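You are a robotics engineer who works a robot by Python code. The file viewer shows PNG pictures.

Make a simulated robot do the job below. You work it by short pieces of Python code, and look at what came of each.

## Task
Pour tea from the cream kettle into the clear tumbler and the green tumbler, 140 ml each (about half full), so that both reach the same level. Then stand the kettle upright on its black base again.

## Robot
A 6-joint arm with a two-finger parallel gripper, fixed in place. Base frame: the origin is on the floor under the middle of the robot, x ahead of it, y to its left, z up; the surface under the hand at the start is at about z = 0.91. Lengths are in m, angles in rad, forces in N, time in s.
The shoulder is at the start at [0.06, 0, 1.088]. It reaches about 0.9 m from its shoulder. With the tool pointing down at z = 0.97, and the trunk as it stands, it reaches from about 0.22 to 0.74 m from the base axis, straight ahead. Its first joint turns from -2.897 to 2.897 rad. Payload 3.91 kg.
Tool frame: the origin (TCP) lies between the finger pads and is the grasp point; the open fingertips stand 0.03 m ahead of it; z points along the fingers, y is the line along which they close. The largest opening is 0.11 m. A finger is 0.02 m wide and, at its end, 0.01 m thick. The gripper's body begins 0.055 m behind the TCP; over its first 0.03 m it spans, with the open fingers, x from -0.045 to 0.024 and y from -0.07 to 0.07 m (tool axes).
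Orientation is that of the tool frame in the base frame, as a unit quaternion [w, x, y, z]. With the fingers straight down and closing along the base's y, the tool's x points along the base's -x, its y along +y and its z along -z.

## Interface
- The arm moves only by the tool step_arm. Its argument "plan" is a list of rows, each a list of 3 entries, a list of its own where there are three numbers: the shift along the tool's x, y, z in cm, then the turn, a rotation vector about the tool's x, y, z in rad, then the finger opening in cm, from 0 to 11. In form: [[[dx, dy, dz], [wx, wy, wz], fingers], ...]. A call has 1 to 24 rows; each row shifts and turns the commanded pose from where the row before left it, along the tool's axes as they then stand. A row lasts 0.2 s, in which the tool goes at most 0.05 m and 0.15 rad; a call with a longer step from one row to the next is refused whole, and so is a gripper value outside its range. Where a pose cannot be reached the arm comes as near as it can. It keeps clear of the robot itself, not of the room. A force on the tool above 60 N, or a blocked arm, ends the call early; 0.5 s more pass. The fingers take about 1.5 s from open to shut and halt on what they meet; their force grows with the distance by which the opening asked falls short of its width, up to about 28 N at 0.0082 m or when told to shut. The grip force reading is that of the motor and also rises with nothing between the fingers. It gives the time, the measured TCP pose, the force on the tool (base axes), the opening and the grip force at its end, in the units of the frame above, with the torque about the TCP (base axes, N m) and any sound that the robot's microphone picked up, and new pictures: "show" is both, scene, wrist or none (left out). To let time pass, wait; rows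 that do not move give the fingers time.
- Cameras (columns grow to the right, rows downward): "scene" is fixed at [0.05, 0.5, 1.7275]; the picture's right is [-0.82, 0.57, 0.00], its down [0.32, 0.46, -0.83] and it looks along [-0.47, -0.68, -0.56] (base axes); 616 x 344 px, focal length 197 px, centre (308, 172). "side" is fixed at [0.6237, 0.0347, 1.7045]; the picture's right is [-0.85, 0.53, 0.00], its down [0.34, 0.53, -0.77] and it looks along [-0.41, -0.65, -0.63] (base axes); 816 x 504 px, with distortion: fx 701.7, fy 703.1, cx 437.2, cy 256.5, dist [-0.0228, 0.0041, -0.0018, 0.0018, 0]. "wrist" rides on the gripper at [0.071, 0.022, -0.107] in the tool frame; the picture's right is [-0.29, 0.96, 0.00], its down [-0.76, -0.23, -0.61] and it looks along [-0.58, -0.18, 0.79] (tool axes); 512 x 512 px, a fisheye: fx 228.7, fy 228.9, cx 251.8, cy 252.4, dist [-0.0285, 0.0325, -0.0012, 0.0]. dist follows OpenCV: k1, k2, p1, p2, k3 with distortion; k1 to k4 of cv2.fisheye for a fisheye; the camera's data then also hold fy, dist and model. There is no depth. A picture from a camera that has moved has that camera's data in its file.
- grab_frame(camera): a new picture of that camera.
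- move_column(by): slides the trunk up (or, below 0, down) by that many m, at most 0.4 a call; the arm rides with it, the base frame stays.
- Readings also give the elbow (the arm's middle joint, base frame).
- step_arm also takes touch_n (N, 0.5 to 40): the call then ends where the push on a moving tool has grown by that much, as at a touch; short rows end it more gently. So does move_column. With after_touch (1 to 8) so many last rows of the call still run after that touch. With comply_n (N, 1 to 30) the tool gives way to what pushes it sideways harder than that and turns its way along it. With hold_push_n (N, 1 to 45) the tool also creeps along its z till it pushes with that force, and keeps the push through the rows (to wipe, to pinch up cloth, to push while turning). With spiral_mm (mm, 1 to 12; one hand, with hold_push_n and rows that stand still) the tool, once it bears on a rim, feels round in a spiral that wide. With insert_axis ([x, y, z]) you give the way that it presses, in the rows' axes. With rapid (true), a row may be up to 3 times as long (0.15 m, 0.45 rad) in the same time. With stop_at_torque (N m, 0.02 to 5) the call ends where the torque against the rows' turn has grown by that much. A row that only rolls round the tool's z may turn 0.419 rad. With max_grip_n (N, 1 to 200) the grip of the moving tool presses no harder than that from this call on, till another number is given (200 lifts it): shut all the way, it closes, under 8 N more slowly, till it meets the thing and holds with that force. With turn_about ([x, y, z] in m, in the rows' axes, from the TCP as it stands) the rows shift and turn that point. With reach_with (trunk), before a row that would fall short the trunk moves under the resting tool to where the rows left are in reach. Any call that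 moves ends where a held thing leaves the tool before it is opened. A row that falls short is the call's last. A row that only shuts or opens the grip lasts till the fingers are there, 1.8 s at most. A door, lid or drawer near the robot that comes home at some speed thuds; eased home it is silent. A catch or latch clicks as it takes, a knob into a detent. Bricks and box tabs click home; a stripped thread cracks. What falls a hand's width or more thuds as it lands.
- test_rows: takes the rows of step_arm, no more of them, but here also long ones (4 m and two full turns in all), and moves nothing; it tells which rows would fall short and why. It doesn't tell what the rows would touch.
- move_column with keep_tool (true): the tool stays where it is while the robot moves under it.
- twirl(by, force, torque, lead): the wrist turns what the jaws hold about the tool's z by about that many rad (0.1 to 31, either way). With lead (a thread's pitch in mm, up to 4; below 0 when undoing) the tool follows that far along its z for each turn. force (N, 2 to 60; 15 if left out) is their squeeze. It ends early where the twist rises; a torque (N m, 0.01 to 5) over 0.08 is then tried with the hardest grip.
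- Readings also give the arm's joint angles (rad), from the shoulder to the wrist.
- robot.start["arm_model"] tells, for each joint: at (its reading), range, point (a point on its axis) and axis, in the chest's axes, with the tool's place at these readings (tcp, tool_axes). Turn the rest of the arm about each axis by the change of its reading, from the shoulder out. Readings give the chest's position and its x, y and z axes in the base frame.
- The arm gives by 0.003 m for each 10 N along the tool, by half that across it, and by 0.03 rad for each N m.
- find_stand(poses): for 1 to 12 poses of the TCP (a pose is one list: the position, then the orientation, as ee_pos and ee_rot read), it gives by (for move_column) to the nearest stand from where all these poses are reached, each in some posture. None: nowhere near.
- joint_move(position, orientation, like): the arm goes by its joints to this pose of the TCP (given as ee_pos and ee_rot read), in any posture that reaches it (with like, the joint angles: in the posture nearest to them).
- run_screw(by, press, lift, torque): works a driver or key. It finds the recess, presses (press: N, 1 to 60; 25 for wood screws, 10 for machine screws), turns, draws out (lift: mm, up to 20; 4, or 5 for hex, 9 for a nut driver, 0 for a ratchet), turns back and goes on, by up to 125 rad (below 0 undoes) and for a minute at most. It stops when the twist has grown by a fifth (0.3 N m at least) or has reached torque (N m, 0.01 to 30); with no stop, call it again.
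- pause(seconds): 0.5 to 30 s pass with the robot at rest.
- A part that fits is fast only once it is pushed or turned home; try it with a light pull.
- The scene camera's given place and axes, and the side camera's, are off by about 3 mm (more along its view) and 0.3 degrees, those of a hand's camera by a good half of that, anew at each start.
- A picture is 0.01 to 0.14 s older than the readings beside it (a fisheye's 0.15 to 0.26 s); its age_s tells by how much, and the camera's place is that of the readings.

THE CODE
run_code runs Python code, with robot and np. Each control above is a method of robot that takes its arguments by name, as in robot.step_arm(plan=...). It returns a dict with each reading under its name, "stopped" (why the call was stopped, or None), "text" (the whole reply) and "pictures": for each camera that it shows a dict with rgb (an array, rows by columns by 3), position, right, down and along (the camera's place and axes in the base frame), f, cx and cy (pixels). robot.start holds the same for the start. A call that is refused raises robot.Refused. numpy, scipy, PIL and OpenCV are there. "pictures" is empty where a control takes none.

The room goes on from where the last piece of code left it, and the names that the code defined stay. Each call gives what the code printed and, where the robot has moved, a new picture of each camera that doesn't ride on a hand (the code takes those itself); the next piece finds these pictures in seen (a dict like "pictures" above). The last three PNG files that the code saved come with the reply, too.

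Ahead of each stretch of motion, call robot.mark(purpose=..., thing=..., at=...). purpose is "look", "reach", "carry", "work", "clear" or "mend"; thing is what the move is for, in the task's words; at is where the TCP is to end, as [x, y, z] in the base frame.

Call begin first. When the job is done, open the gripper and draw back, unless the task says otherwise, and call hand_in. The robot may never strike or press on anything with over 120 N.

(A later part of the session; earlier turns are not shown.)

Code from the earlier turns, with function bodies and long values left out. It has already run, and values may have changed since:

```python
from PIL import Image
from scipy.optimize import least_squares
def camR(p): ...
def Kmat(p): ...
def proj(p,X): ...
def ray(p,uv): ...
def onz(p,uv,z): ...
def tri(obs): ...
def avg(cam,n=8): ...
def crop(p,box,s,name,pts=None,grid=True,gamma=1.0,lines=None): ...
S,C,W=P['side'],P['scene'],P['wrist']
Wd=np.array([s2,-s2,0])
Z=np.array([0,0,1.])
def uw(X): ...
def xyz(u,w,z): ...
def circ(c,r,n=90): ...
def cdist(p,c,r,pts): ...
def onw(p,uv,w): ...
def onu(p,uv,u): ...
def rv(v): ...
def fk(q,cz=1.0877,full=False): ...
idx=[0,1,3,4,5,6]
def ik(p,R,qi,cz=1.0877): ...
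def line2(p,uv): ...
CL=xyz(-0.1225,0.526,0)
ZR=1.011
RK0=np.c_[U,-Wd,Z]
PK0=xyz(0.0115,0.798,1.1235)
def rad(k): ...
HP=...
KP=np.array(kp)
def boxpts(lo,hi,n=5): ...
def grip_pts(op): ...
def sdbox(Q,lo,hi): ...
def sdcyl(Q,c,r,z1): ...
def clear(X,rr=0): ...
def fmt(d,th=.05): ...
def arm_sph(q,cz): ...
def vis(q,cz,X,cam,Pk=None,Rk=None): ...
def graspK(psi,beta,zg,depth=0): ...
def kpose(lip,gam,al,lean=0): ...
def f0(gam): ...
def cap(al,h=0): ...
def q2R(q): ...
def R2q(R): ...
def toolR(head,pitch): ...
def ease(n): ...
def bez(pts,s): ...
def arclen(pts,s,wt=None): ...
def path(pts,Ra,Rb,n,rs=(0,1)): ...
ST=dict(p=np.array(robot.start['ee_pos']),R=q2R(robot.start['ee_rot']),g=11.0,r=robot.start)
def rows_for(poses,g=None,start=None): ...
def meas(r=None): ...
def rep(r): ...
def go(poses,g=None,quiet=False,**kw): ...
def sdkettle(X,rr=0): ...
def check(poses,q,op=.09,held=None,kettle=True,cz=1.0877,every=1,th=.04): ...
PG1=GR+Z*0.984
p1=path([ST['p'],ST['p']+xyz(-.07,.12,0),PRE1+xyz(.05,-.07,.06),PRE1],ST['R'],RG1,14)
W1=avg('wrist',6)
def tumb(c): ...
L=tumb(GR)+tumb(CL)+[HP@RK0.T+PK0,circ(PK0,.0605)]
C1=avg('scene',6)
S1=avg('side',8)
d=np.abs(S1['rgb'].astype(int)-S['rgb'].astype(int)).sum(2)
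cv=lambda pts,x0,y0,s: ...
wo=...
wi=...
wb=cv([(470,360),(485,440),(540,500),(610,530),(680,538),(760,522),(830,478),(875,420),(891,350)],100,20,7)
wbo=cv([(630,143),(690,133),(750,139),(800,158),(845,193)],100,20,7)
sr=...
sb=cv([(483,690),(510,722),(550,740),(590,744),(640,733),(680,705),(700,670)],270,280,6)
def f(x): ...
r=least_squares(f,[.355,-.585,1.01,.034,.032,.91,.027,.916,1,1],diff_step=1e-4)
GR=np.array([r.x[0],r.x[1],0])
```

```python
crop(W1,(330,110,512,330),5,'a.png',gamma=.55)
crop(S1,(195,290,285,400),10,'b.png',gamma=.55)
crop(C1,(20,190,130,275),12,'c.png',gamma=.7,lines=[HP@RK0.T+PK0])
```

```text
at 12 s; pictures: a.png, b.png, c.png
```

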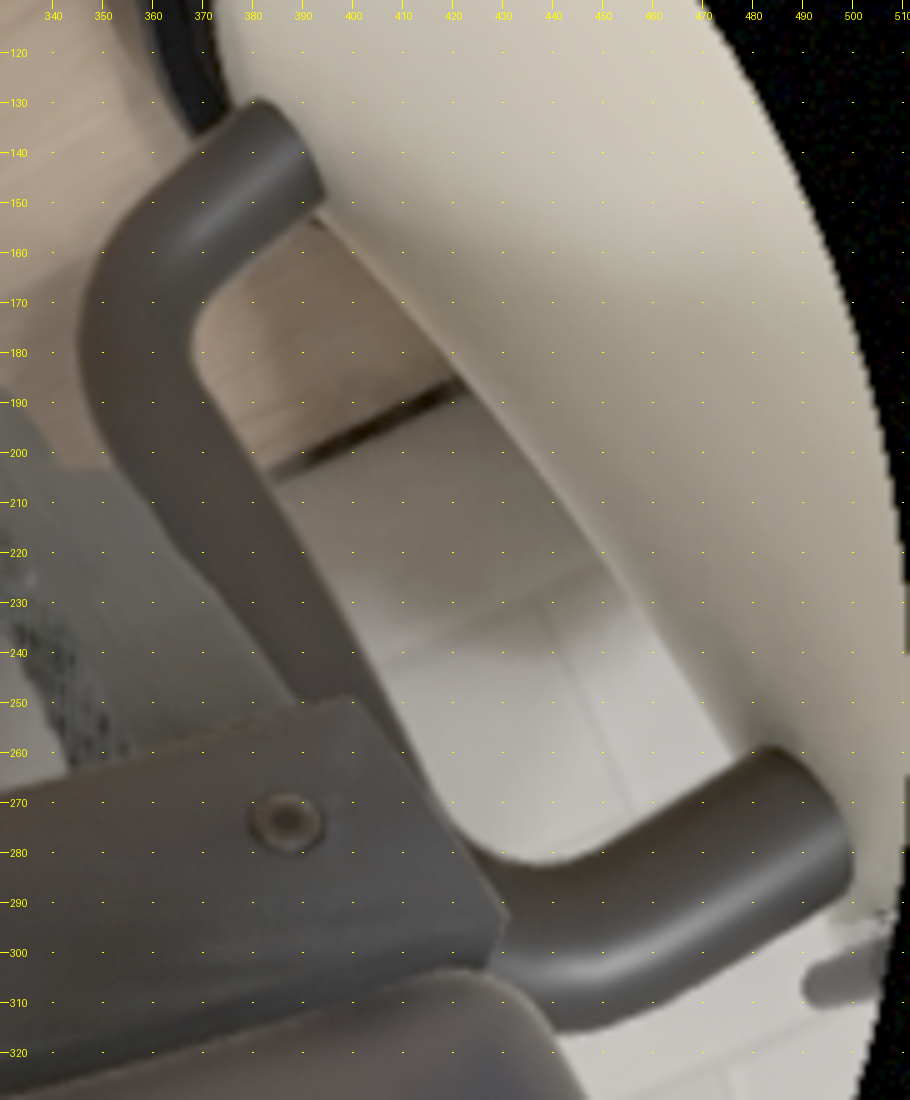

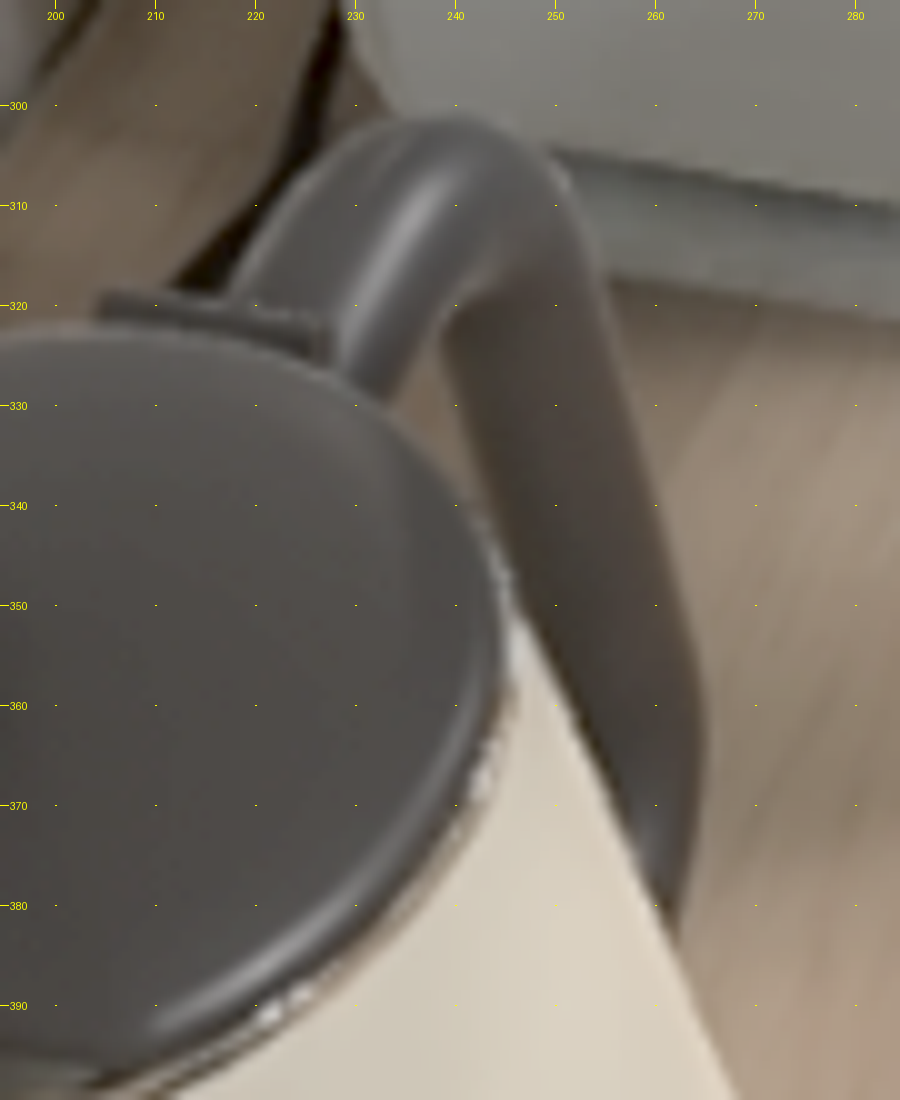

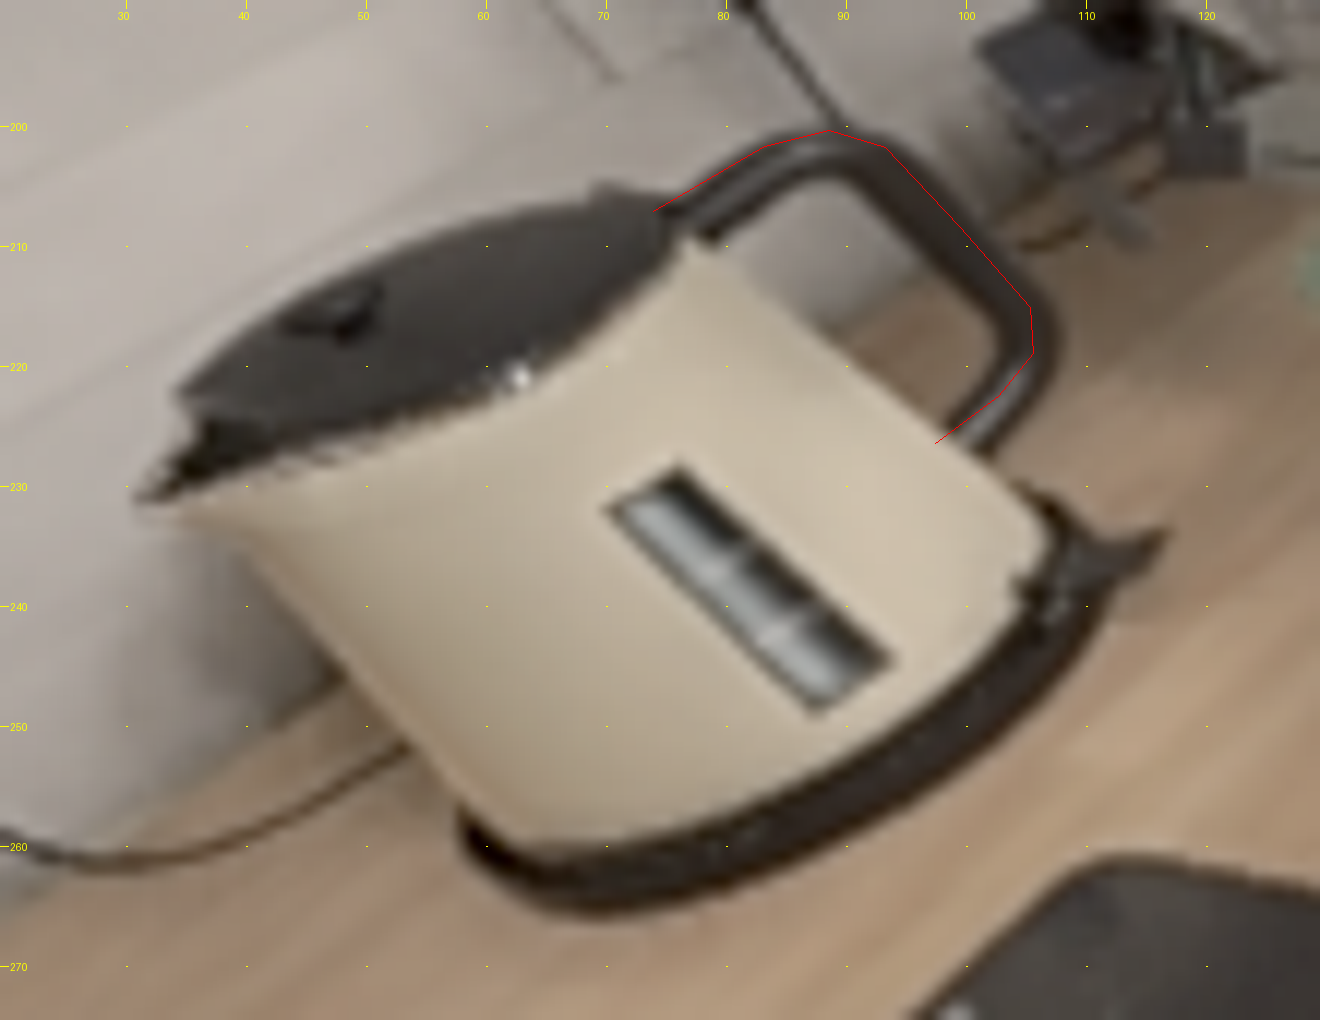

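```python
eW=cv([(245,100),(190,143),(130,203),(90,275),(77,345),(87,405),(112,462),(315,208),(260,252),(208,302),(191,350),(205,392),(255,470),(320,572),(375,662),(420,748),(455,825),(490,855),(545,866),(600,850),(660,810),(735,763),(820,918),(750,955),(680,995),(620,1026),(570,1034)],330,110,5)
eS=cv([(228,285),(275,210),(340,145),(400,119),(450,113),(510,135),(565,180),(600,270),(635,400),(670,540),(700,670),(708,740),(697,830),(680,915),(388,400),(420,345),(440,345),(465,440),(490,525)],195,290,10)
eC=cv([(680,195),(760,142),(830,125),(900,143),(970,208),(1040,280),(1063,340),(1040,400),(995,448),(725,238),(780,195),(825,178),(870,205),(940,272),(995,335),(985,385),(950,425)],20,190,12)
eW0=cv([(445,840),(400,833),(355,850),(325,890),(290,960),(262,1030),(260,1075),(435,882),(390,878),(368,900),(335,965),(308,1030),(306,1060)],60,130,6)
def hline(x):
    zt,zb,u1,u2,rc,w0=x[:6]; t=np.linspace(0,np.pi/2,40)
    a=np.c_[np.linspace(-.04,u1+rc,60),np.full(60,zt)]; b=np.c_[u1+rc-rc*np.sin(t),zt-rc+rc*np.cos(t)]
    c=np.c_[np.linspace(u1,u2,120),np.linspace(zt-rc,zb+rc,120)]; d=np.c_[u2+rc-rc*np.cos(t),zb+rc-rc*np.sin(t)]; e=np.c_[np.linspace(u2+rc,-.055,60),np.full(60,zb)]
    L=np.r_[a,b,c,d,e]; return np.c_[L[:,0],np.full(len(L),w0),L[:,1]]
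RAYS=[(p,np.array([uw(ray(p,e)) for e in E])) for p,E in ((W1,eW),(S1,eS),(C1,eC),(W,eW0))]
def f(x):
    a,b=x[6:8]; sc=np.array([1,a/b,1]); L=hline(x)*sc; out=[]
    for i,((p,D),wt) in enumerate(zip(RAYS,(1/.0004,1/.0005,1/.0015,1/.001))):
        o=(uw(p['position'])+x[8+3*i:11+3*i]-1)*sc
        for d in D:
            d=d*sc; d/=np.linalg.norm(d); v=L-o; out.append((np.linalg.norm(v-np.outer(v@d,d),axis=1).min()-a)*wt)
    return np.r_[out,(x[8:]-1)/np.repeat([.0015,.004,.005,.002],3)]
r=least_squares(f,[1.108,.97,-.112,-.115,.02,.798,.009,.011]+[1]*12,diff_step=1e-5); print(r.x[:8],(r.x[8:]-1).reshape(4,3),r.fun.round(1))
HX=r.x[:8]
```

```text
[ 1.1102  0.9754 -0.1131 -0.1168  0.0311  0.7909  0.0103  0.0116] [[ 0.0005  0.0015  0.0009]
 [-0.0048 -0.006  -0.0009]
 [-0.0083  0.0031  0.0004]
 [ 0.0018 -0.0017 -0.0014]] [ 5.3  0.2 -3.5 -3.5 -1.4 -0.1  1.3 -4.1  1.9  2.9 -1.  -3.8 -2.8 -0.   2.9  4.2 -0.5 -2.6 -1.9  0.2  3.8  6.9 -2.1 -1.   1.4  3.9  3.8  0.3  0.8
  0.6  0.1  0.5 -0.7  0.1 -0.3 -0.4 -1.1 -1.4  0.1  0.1  1.2  1.   0.5 -1.1 -0.4 -0.3 -0.5  0.8  1.1 -0.5 -0.8 -0.4 -0.9 -0.6  0.7 -0.3 -1.8 -1.5
  0.5 -0.1 -0.4 -1.7 -3.6 -1.4 -1.2 -1.6 -1.4 -1.2 -2.1 -0.1 -1.6 -2.3 -1.1 -2.1 -1.3 -1.3  0.3  1.   0.6 -1.2 -1.5 -0.2 -1.7  0.6  0.1  0.9 -0.8
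 -0.7]
at 12 s; pictures: none, as the robot has not moved
```

```python
def fillet(A,B,Cc,r,n=40):
    a=(A-B)/np.linalg.norm(A-B); c=(Cc-B)/np.linalg.norm(Cc-B); t=np.linspace(0,1,n)[:,None]
    return (1-t)**2*(B+a*r)+2*t*(1-t)*B+t**2*(B+c*r)
def hline(x):
    zt,zb,u1,u2,rc,w0=x[:6]; zt0,zb0=x[-2:]
    A,B,Cc,D=map(np.array,([-.045,zt0],[u1,zt],[u2,zb],[-.06,zb0]))
    f1=fillet(A,B,Cc,rc);f2=fillet(B,Cc,D,rc)
    L=np.r_[np.linspace(A,f1[0],60),f1,np.linspace(f1[-1],f2[0],120),f2,np.linspace(f2[-1],D,60)]
    return np.c_[L[:,0],np.full(len(L),w0),L[:,1]]
def f(x):
    a,b=x[6:8]; sc=np.array([1,a/b,1]); L=hline(x)*sc; out=[]
    for i,((p,D),wt) in enumerate(zip(RAYS,(1/.0004,1/.0005,1/.0015,1/.001))):
        o=(uw(p['position'])+x[8+3*i:11+3*i]-1)*sc
        for d in D:
            d=d*sc; d/=np.linalg.norm(d); v=L-o; out.append((np.linalg.norm(v-np.outer(v@d,d),axis=1).min()-a)*wt)
    return np.r_[out,(x[8:20]-1)/np.repeat([.0015,.004,.005,.002],3)]
r=least_squares(f,[1.108,.975,-.112,-.115,.025,.795,.009,.011]+[1]*12+[1.11,.968],diff_step=1e-5); print(r.x[:8],r.x[-2:],(r.x[8:20]-1).reshape(4,3),r.fun.round(1))
HX=r.x; HL=hline(HX); print(HL[::20])
```

```text
[ 1.1134  0.9813 -0.1096 -0.1203  0.0337  0.7928  0.0105  0.0115] [1.1061 0.9674] [[ 0.0001  0.0014  0.0002]
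 [-0.0048 -0.0043 -0.0004]
 [-0.007   0.0012  0.0014]
 [ 0.0019 -0.0016 -0.0008]] [ 1.2  1.2 -0.3 -1.3 -0.5 -0.6 -1.2  1.3  1.4 -0.  -1.9 -1.8 -1.4 -0.2  1.5  1.8 -1.1 -0.1  1.1  1.5  3.   2.7  2.7  0.7  0.3  2.1  1.2  1.6  1.2
  0.1 -1.1 -0.7 -0.9  1.3  0.9  0.1 -1.6 -1.5  0.1  0.1  1.2 -0.5 -0.  -2.  -0.7 -0.  -0.   0.1  0.  -0.3 -0.6 -1.  -0.7 -0.2 -0.5 -1.1 -1.4 -0.6
 -0.1 -0.  -0.6 -2.1 -2.4 -2.  -0.9 -1.6 -2.3 -1.  -1.2 -0.8 -1.1 -2.5 -0.6 -2.2 -2.5 -1.   0.1  0.9  0.2 -1.2 -1.1 -0.1 -1.4  0.2  0.3  0.9 -0.8
 -0.4]
[[-0.045   0.7928  1.1061]
 [-0.0556  0.7928  1.1073]
 [-0.0661  0.7928  1.1085]
 [-0.0761  0.7928  1.1096]
 [-0.1024  0.7928  1.1037]
 [-0.1123  0.7928  1.0799]
 [-0.1132  0.7928  1.0689]
 [-0.1141  0.7928  1.058 ]
 [-0.115   0.7928  1.0471]
 [-0.1159  0.7928  1.0362]
 [-0.1167  0.7928  1.0252]
 [-0.1176  0.7928  1.0149]
 [-0.111   0.7928  0.9873]
 [-0.0875  0.7928  0.9737]
 [-0.0782  0.7928  0.9716]
 [-0.0688  0.7928  0.9694]]
at 12 s; pictures: none, as the robot has not moved
```

```python
dS=xyz(-.005,-.003,0); dC=xyz(-.007,.001,.001)
def fix(p,d): p=dict(p); p['position']=p['position']+d; return p
Sf=fix(S,dS)
KC=xyz(.0068,.7942,0); PK0=KC+Z*1.1235; CL=xyz(-.127,.523,0); GR=xyz(-.1665,.659,0); ZR=1.015
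HD=(np.array([xyz(*v) for v in HL])-PK0)@RK0; HD=HD[::4]; HP=HD
def boxlines(lo,hi,p,R):
    c=np.array([[x,y,z] for x in (lo[0],hi[0]) for y in (lo[1],hi[1]) for z in (lo[2],hi[2])])@R.T+p
    return [c[[i,j]] for i in range(8) for j in range(i) if bin(i^j).count('1')==1]
ps,Rs=meas(robot.start)
BX=[([-.012,-.066,-.072],[.012,.066,-.055]),([-.024,-.062,-.105],[.024,.062,-.070]),([-.046,-.016,-.102],[-.022,.016,-.065])]
L=sum([boxlines(a,b,ps,Rs) for a,b in BX+[([-.01,.055,-.04],[.01,.067,.03]),([-.01,-.067,-.04],[.01,-.055,.03])]],[])
crop(Sf,(490,220,720,460),5,'a.png',lines=L,gamma=.6)
crop(W,(0,150,512,512),2,'b.png',lines=[np.linspace(l[0],l[1],20) for l in L],gamma=.6)
```

```text
at 12 s; pictures: a.png, b.png
```

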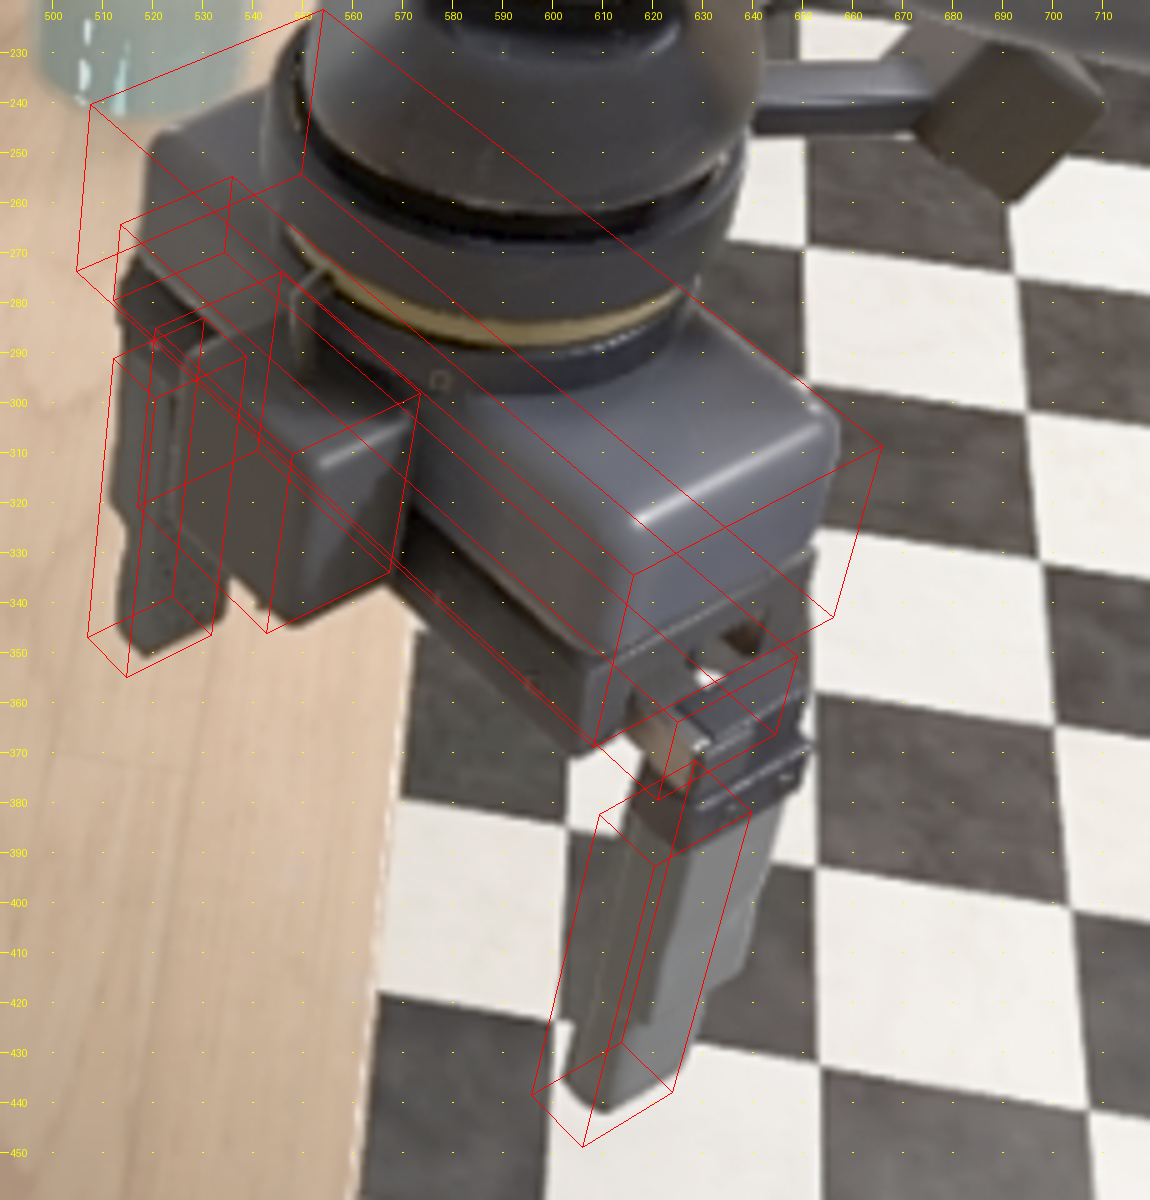

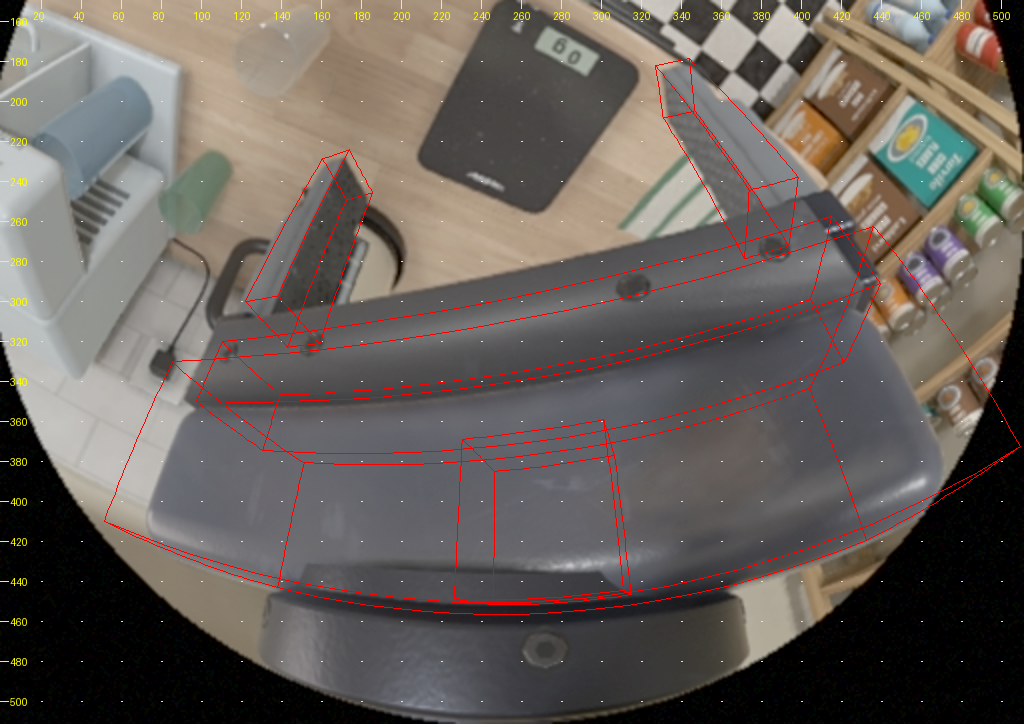

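```python
def body_pts(): return np.r_[boxpts([-.02,-.057,-.075],[.02,.057,-.055],9),boxpts([-.023,-.057,-.105],[.023,.057,-.075],9),boxpts([-.046,-.017,-.102],[-.022,.017,-.063],5),boxpts([.060,.007,-.135],[.096,.043,-.099],3),circ([0,0,-.11],.038,20),circ([0,0,-.15],.038,20)]
def fing_pts(op): return np.r_[boxpts([-.011,op/2,-.055],[.011,op/2+.015,.03],8),boxpts([-.011,-op/2-.015,-.055],[.011,-op/2,.03],8)]
def grip_pts(op): return np.r_[body_pts(),fing_pts(op)]
def graspW(psi,beta,zg,roll,depth=0):
    R=rv(Wd*-np.radians(roll))@toolR(psi-90,beta); return xyz(-0.1141+(zg-1.058)*0.081,0.7928,zg)+depth*R[:,2],R
for psi,beta,zg,roll in [(90,50,1.06,4.6),(90,50,1.06,0),(86,50,1.06,0),(86,50,1.06,3),(86,46,1.062,2),(86,48,1.061,2)]:
    p,R=graspW(psi,beta,zg,roll); B=body_pts()@R.T+p
    print(psi,beta,zg,roll,uw(R[:,1]),'body',fmt(sdkettle(B)),'hinge',sdbox(uw(B),[-.064,.779,1.118],[-.05,.809,1.134]).min().round(4),'fingers',fmt(sdkettle(fing_pts(.044)@R.T+p)),fmt(clear(B)))
PH,RH=graspW(87,48,1.061,2); PREH=PH-0.062*RH[:,2]
p3=path([ST['p'],ST['p']+xyz(.01,-.005,.035),PREH-0.025*RH[:,2]+xyz(-.01,0,0),PREH],ST['R'],RH,8)
q=check(p3,np.array(ST['r']['joint angles']),.07)
q=check(path([PREH,PH],RH,RH,5),q,.044)
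```

```text
90 50 1.06 4.6 [ 0.9968 -0.     -0.0802] body kbody:1 khandle:9 hinge 0.0095 fingers kbody:16 khandle:11 
90 50 1.06 0 [ 1. -0.  0.] body kbody:6 khandle:10 hinge 0.0069 fingers kbody:14 khandle:9 
86 50 1.06 0 [ 0.9976 -0.0698  0.    ] body kbody:9 khandle:12 hinge 0.0106 fingers kbody:13 khandle:9 
86 50 1.06 3 [ 0.9962 -0.0698 -0.0522] body kbody:6 khandle:11 hinge 0.0118 fingers kbody:14 khandle:11 
86 46 1.062 2 [ 0.997  -0.0698 -0.0348] body kbody:8 khandle:15 hinge 0.0146 fingers kbody:14 khandle:10 
86 48 1.061 2 [ 0.997  -0.0698 -0.0348] body kbody:7 khandle:13 hinge 0.0129 fingers kbody:14 khandle:10 
0 [-0.18   0.722  1.056] [ 1.09  1.01  0.67 -0.05  1.    0.11] dq 0.02 e 0.0000 mach:35 gr:37 khandle:29 | held 
1 [-0.175  0.722  1.067] [ 1.09  0.98  0.71 -0.02  0.96  0.05] dq 0.06 e 0.0000 mach:39 khandle:27 | held 
2 [-0.166  0.723  1.081] [ 1.09  0.94  0.75  0.03  0.91 -0.04] dq 0.09 e 0.0000 khandle:23 | held 
3 [-0.153  0.727  1.095] [ 1.08  0.91  0.79  0.08  0.86 -0.15] dq 0.11 e 0.0000 khandle:21 | held 
4 [-0.139  0.733  1.106] [ 1.07  0.88  0.81  0.15  0.81 -0.26] dq 0.11 e 0.0000 kbody:39 khandle:19 | held 
5 [-0.125  0.741  1.112] [ 1.06  0.88  0.82  0.21  0.78 -0.36] dq 0.10 e 0.0000 kbody:23 khandle:16 | held 
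6 [-0.117  0.748  1.11 ] [ 1.06  0.89  0.82  0.26  0.75 -0.44] dq 0.08 e 0.0000 kbody:12 khandle:13 | held 
7 [-0.114  0.751  1.107] [ 1.06  0.9   0.82  0.28  0.73 -0.48] dq 0.04 e 0.0000 kbody:8 khandle:13 | held 
0 [-0.114  0.756  1.102] [ 1.05  0.91  0.8   0.28  0.73 -0.48] dq 0.02 e 0.0000 kbody:20 khandle:11 | held 
1 [-0.114  0.766  1.091] [ 1.05  0.96  0.76  0.28  0.73 -0.47] dq 0.04 e 0.0000 kbody:17 khandle:10 | held 
2 [-0.114  0.778  1.077] [ 1.04  1.01  0.71  0.27  0.73 -0.46] dq 0.05 e 0.0000 kbody:15 khandle:10 | held 
3 [-0.114  0.788  1.066] [ 1.04  1.05  0.66  0.27  0.73 -0.45] dq 0.05 e 0.0000 kbody:9 khandle:10 | held 
4 [-0.114  0.793  1.061] [ 1.04  1.07  0.64  0.26  0.74 -0.45] dq 0.02 e 0.0000 kbody:7 khandle:10 | held
at 12 s; pictures: none, as the robot has not moved
```

```python
PH,RH=graspW(88,48,1.061,1); PREH=PH-0.062*RH[:,2]
p3=path([ST['p'],ST['p']+xyz(.01,-.005,.035),PREH-0.025*RH[:,2]+xyz(-.01,0,0),PREH],ST['R'],RH,8)
robot.mark(purpose='reach',thing='cream kettle',at=[float(v) for v in PH])
r=go(p3,[7.5,6,4.4,4.4,4.4,4.4,4.4,4.4])
W2=avg('wrist',6); S2=fix(avg('side',4),dS)
HLw=np.array([xyz(*v) for v in HL])
L=[HLw,circ(PK0,.0605),circ(KC+Z*.942,.0795),circ(KC+Z*.935,.089),np.linspace(meas()[0],PH,5)]
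crop(W2,(0,0,512,512),3,'a.png',lines=L,gamma=.6)
crop(S2,(130,170,420,420),4,'b.png',lines=L,gamma=.7)
```

```text
t 13.7 uwz [-0.1155  0.7512  1.1075] err mm [-1.  -0.2  0.4] rot err deg [ 0.27  0.29 -0.08] F [0.2, 0.1, 0.1] None T uwz [-0.01  0.03  0.01] grip 0.0435 0.1 stop None []
at 14 s; pictures: scene, side, a.png, b.png
```

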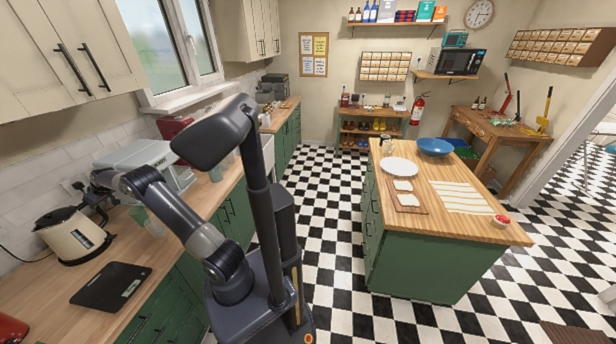

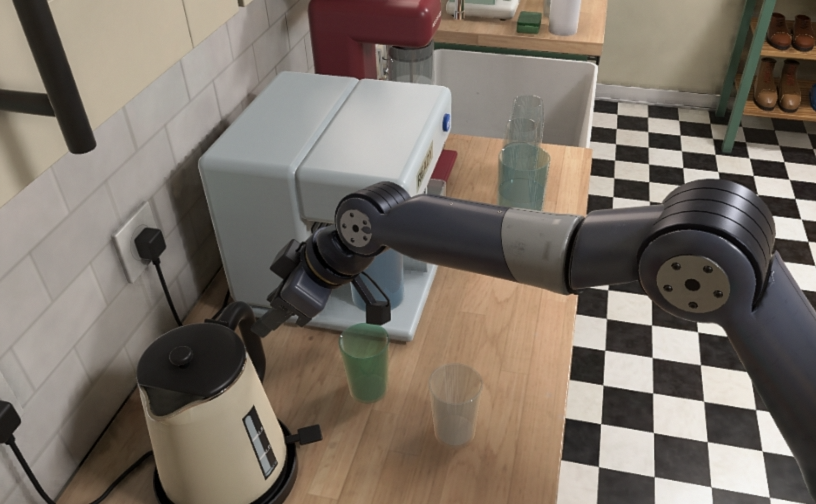

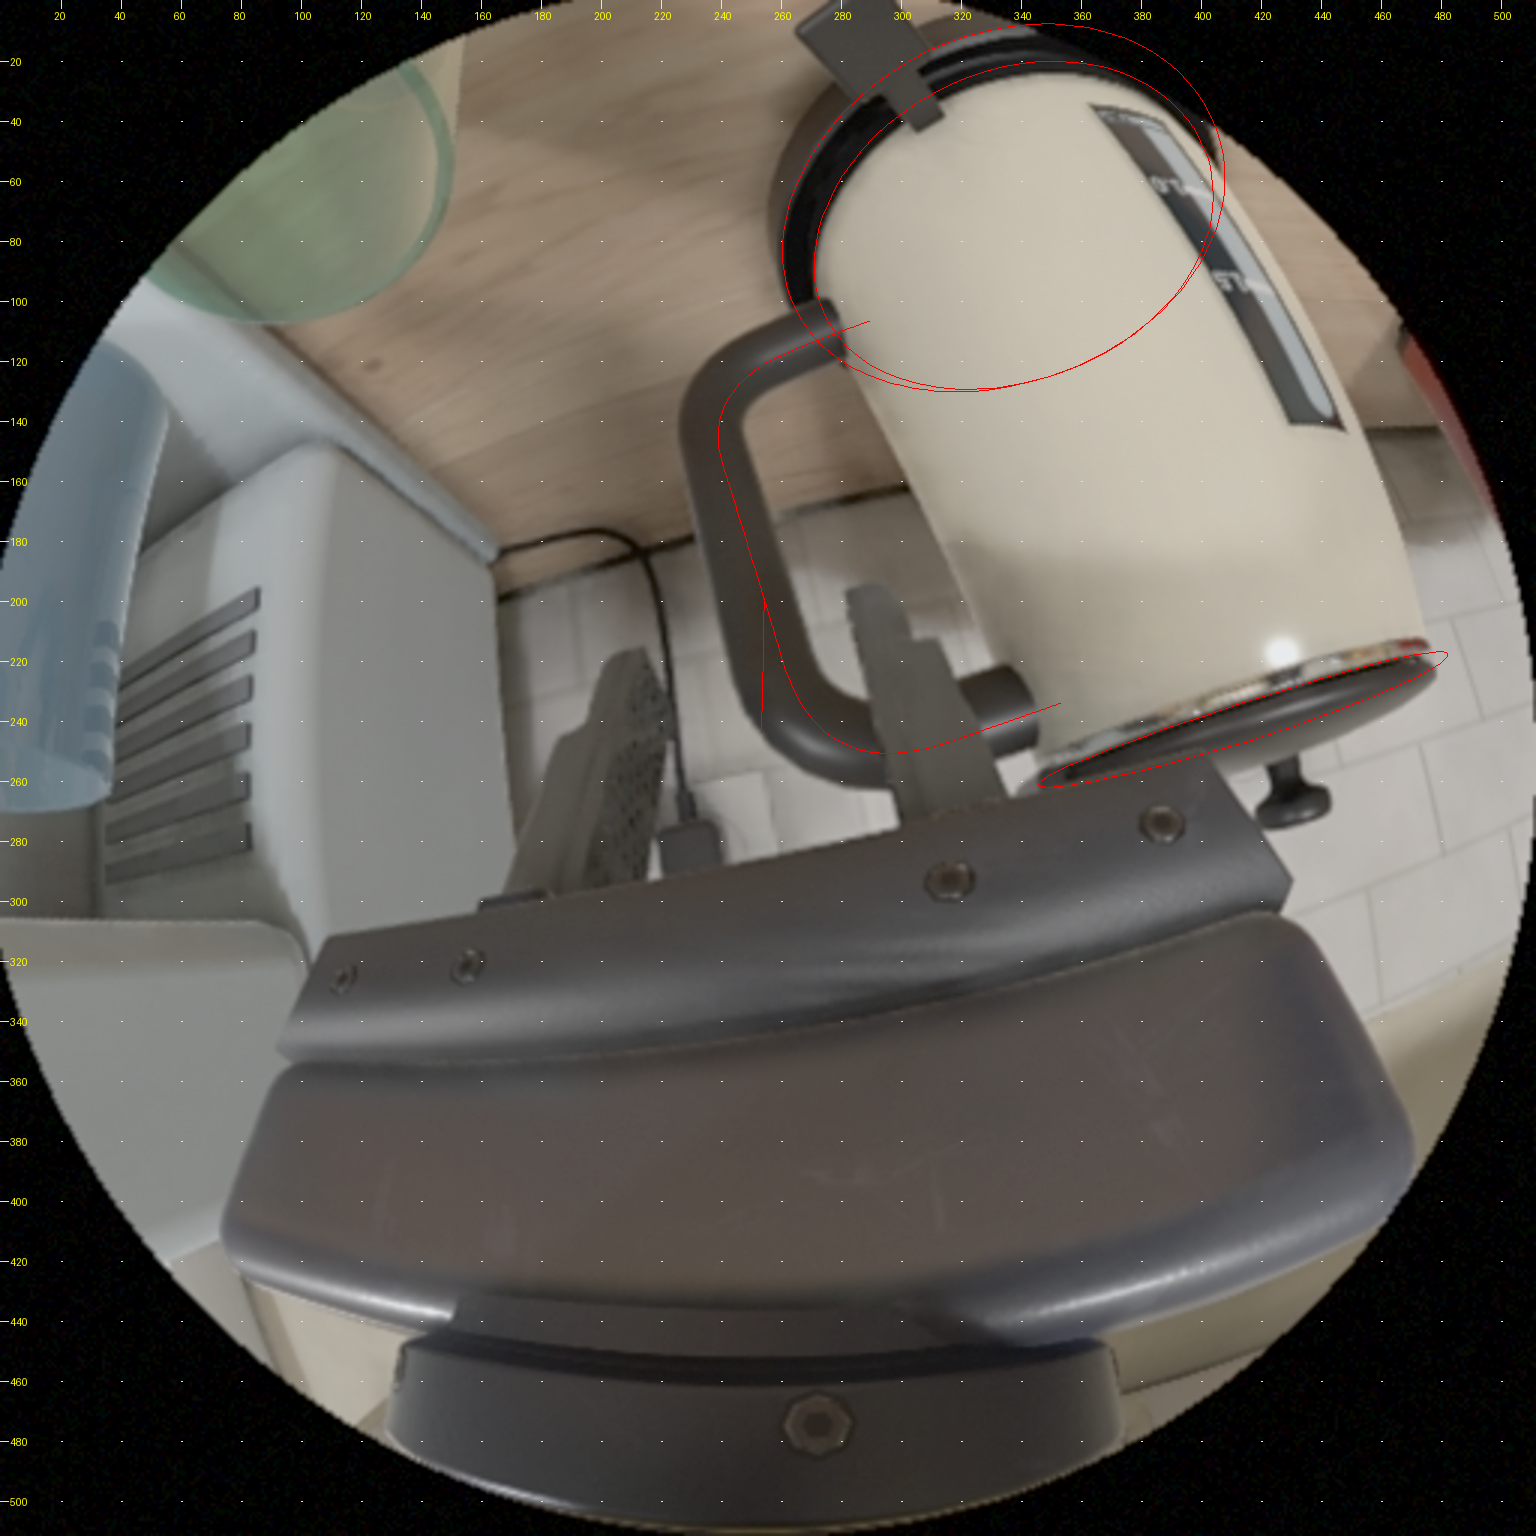

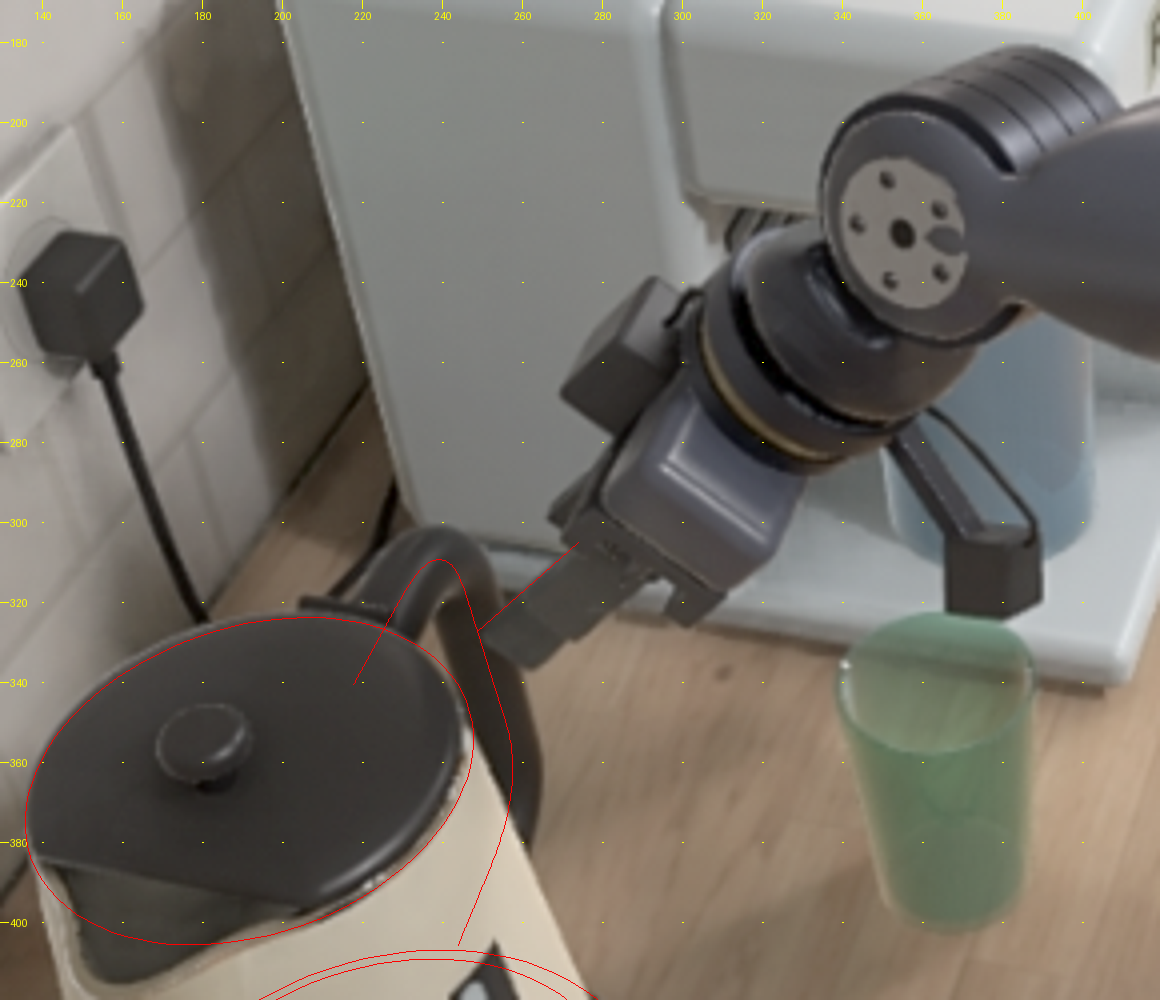

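```python
PH=PH+xyz(-.0005,0,0)
r=go(path([ST['p'],PH],RH,RH,6),4.4)
W3=avg('wrist',6); POSE3=meas()
if np.linalg.norm(r['ft_force'])<3:
    r=go([(PH,RH)]*3,0)
W4=avg('wrist',6); S4=fix(avg('side',4),dS); POSE4=meas()
L=[HLw,circ(PK0,.0605),circ(KC+Z*.942,.0795)]
crop(W3,(100,0,512,330),3,'a.png',lines=L,gamma=.6)
crop(W4,(100,0,512,330),3,'b.png',lines=L,gamma=.6)
crop(S4,(120,200,420,504),4,'c.png',lines=L,gamma=.7)
```

```text
t 15.2 uwz [-0.1137  0.7934  1.0619] err mm [0.7 0.6 0.9] rot err deg [ 0.34  0.18 -0.23] F [0.1, -0.3, -0.3] None T uwz [-0.03 -0.    0.  ] grip 0.0435 0.0 stop None []
t 16.4 uwz [-0.1138  0.7933  1.0608] err mm [ 0.6  0.5 -0.2] rot err deg [ 0.5  -1.   -0.14] F [-1.9, -1.4, 0.1] [-1.25, -0.56, -0.17] T uwz [-0.04 -0.59 -0.03] grip 0.0235 28.3 stop None []
at 16 s; pictures: scene, side, a.png, b.png, c.png
```

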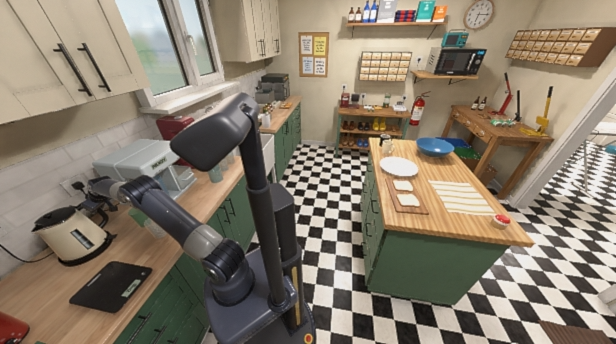

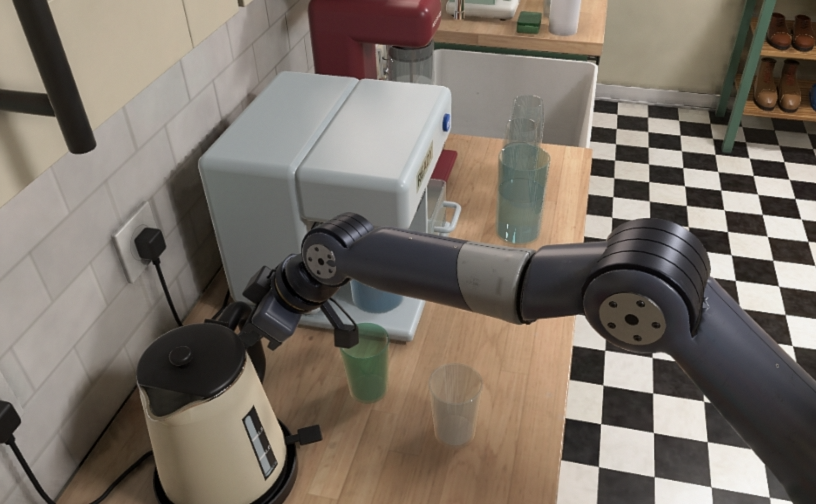

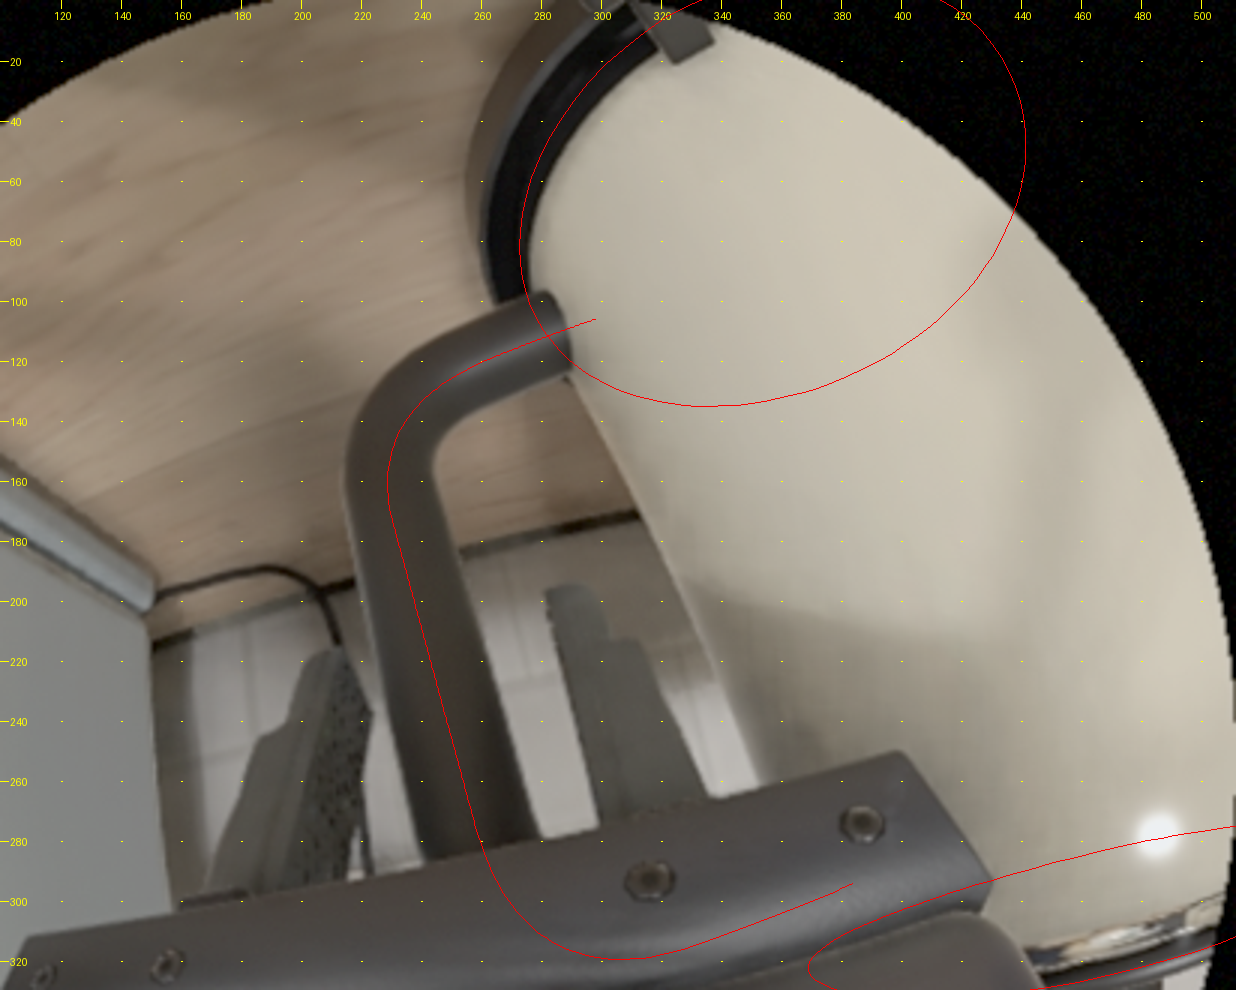

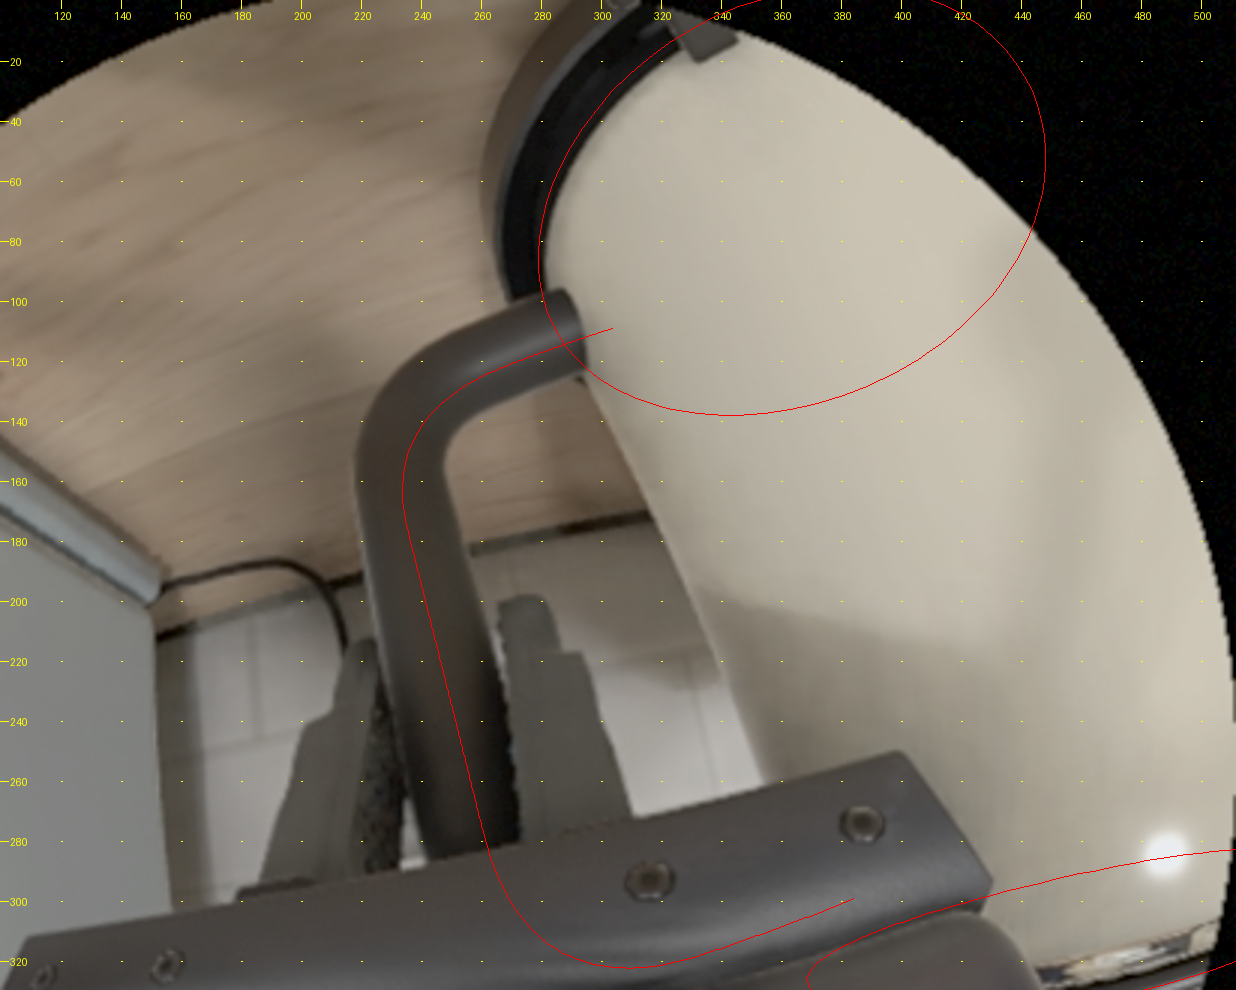

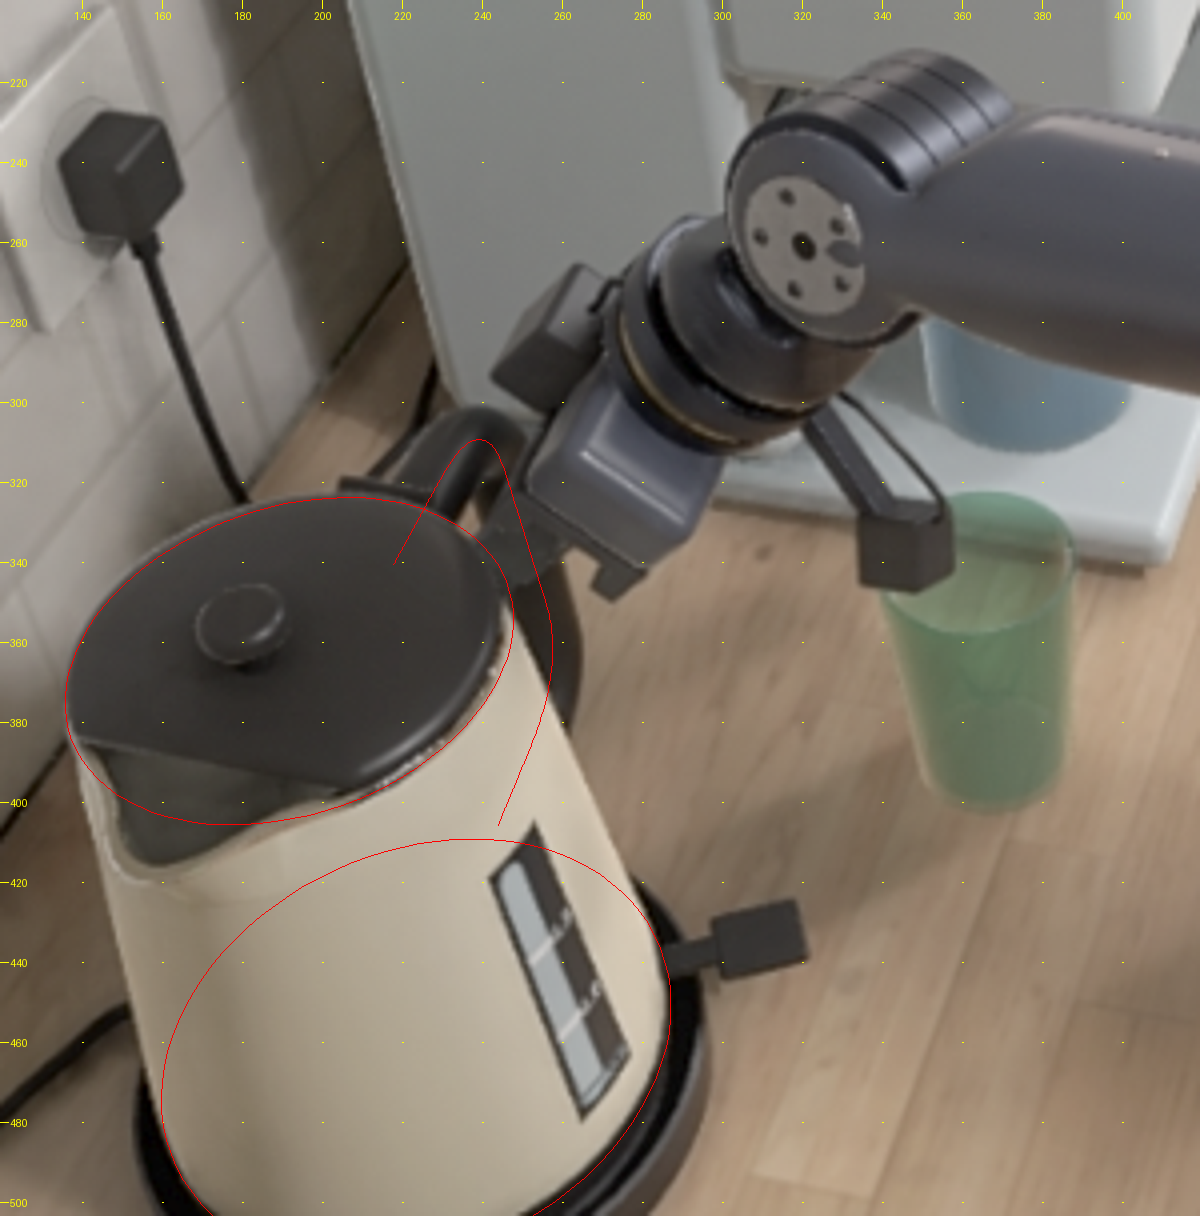

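```python
robot.mark(purpose='carry',thing='cream kettle',at=[float(v) for v in xyz(-.24,.44,1.2)])
R1=rv(Wd*np.radians(3.5))@RH
r=go(path([PH,PH+Z*.022],RH,R1,6,rs=(0,.5))+[(PH+Z*.022,R1)]*3,0)
W5=avg('wrist',4); S5=fix(avg('side',4),dS); C5=fix(avg('scene',4),dC)
crop(W5,(100,0,512,330),3,'a.png',lines=L,gamma=.6)
crop(S5,(100,200,420,504),4,'b.png',lines=L,gamma=.7)
crop(C5,(10,180,130,275),10,'c.png',lines=L,gamma=.7)
```

```text
t 18.7 uwz [-0.1143  0.7939  1.0843] err mm [0.  1.1 1.3] rot err deg [-0.01 -0.4  -0.14] F [0.3, 0.3, -14.2] [0.42, -0.02, -13.24] T uwz [-0.05 -1.21 -0.05] grip 0.0292 28.0 stop None []
at 19 s; pictures: scene, side, a.png, b.png, c.png
```

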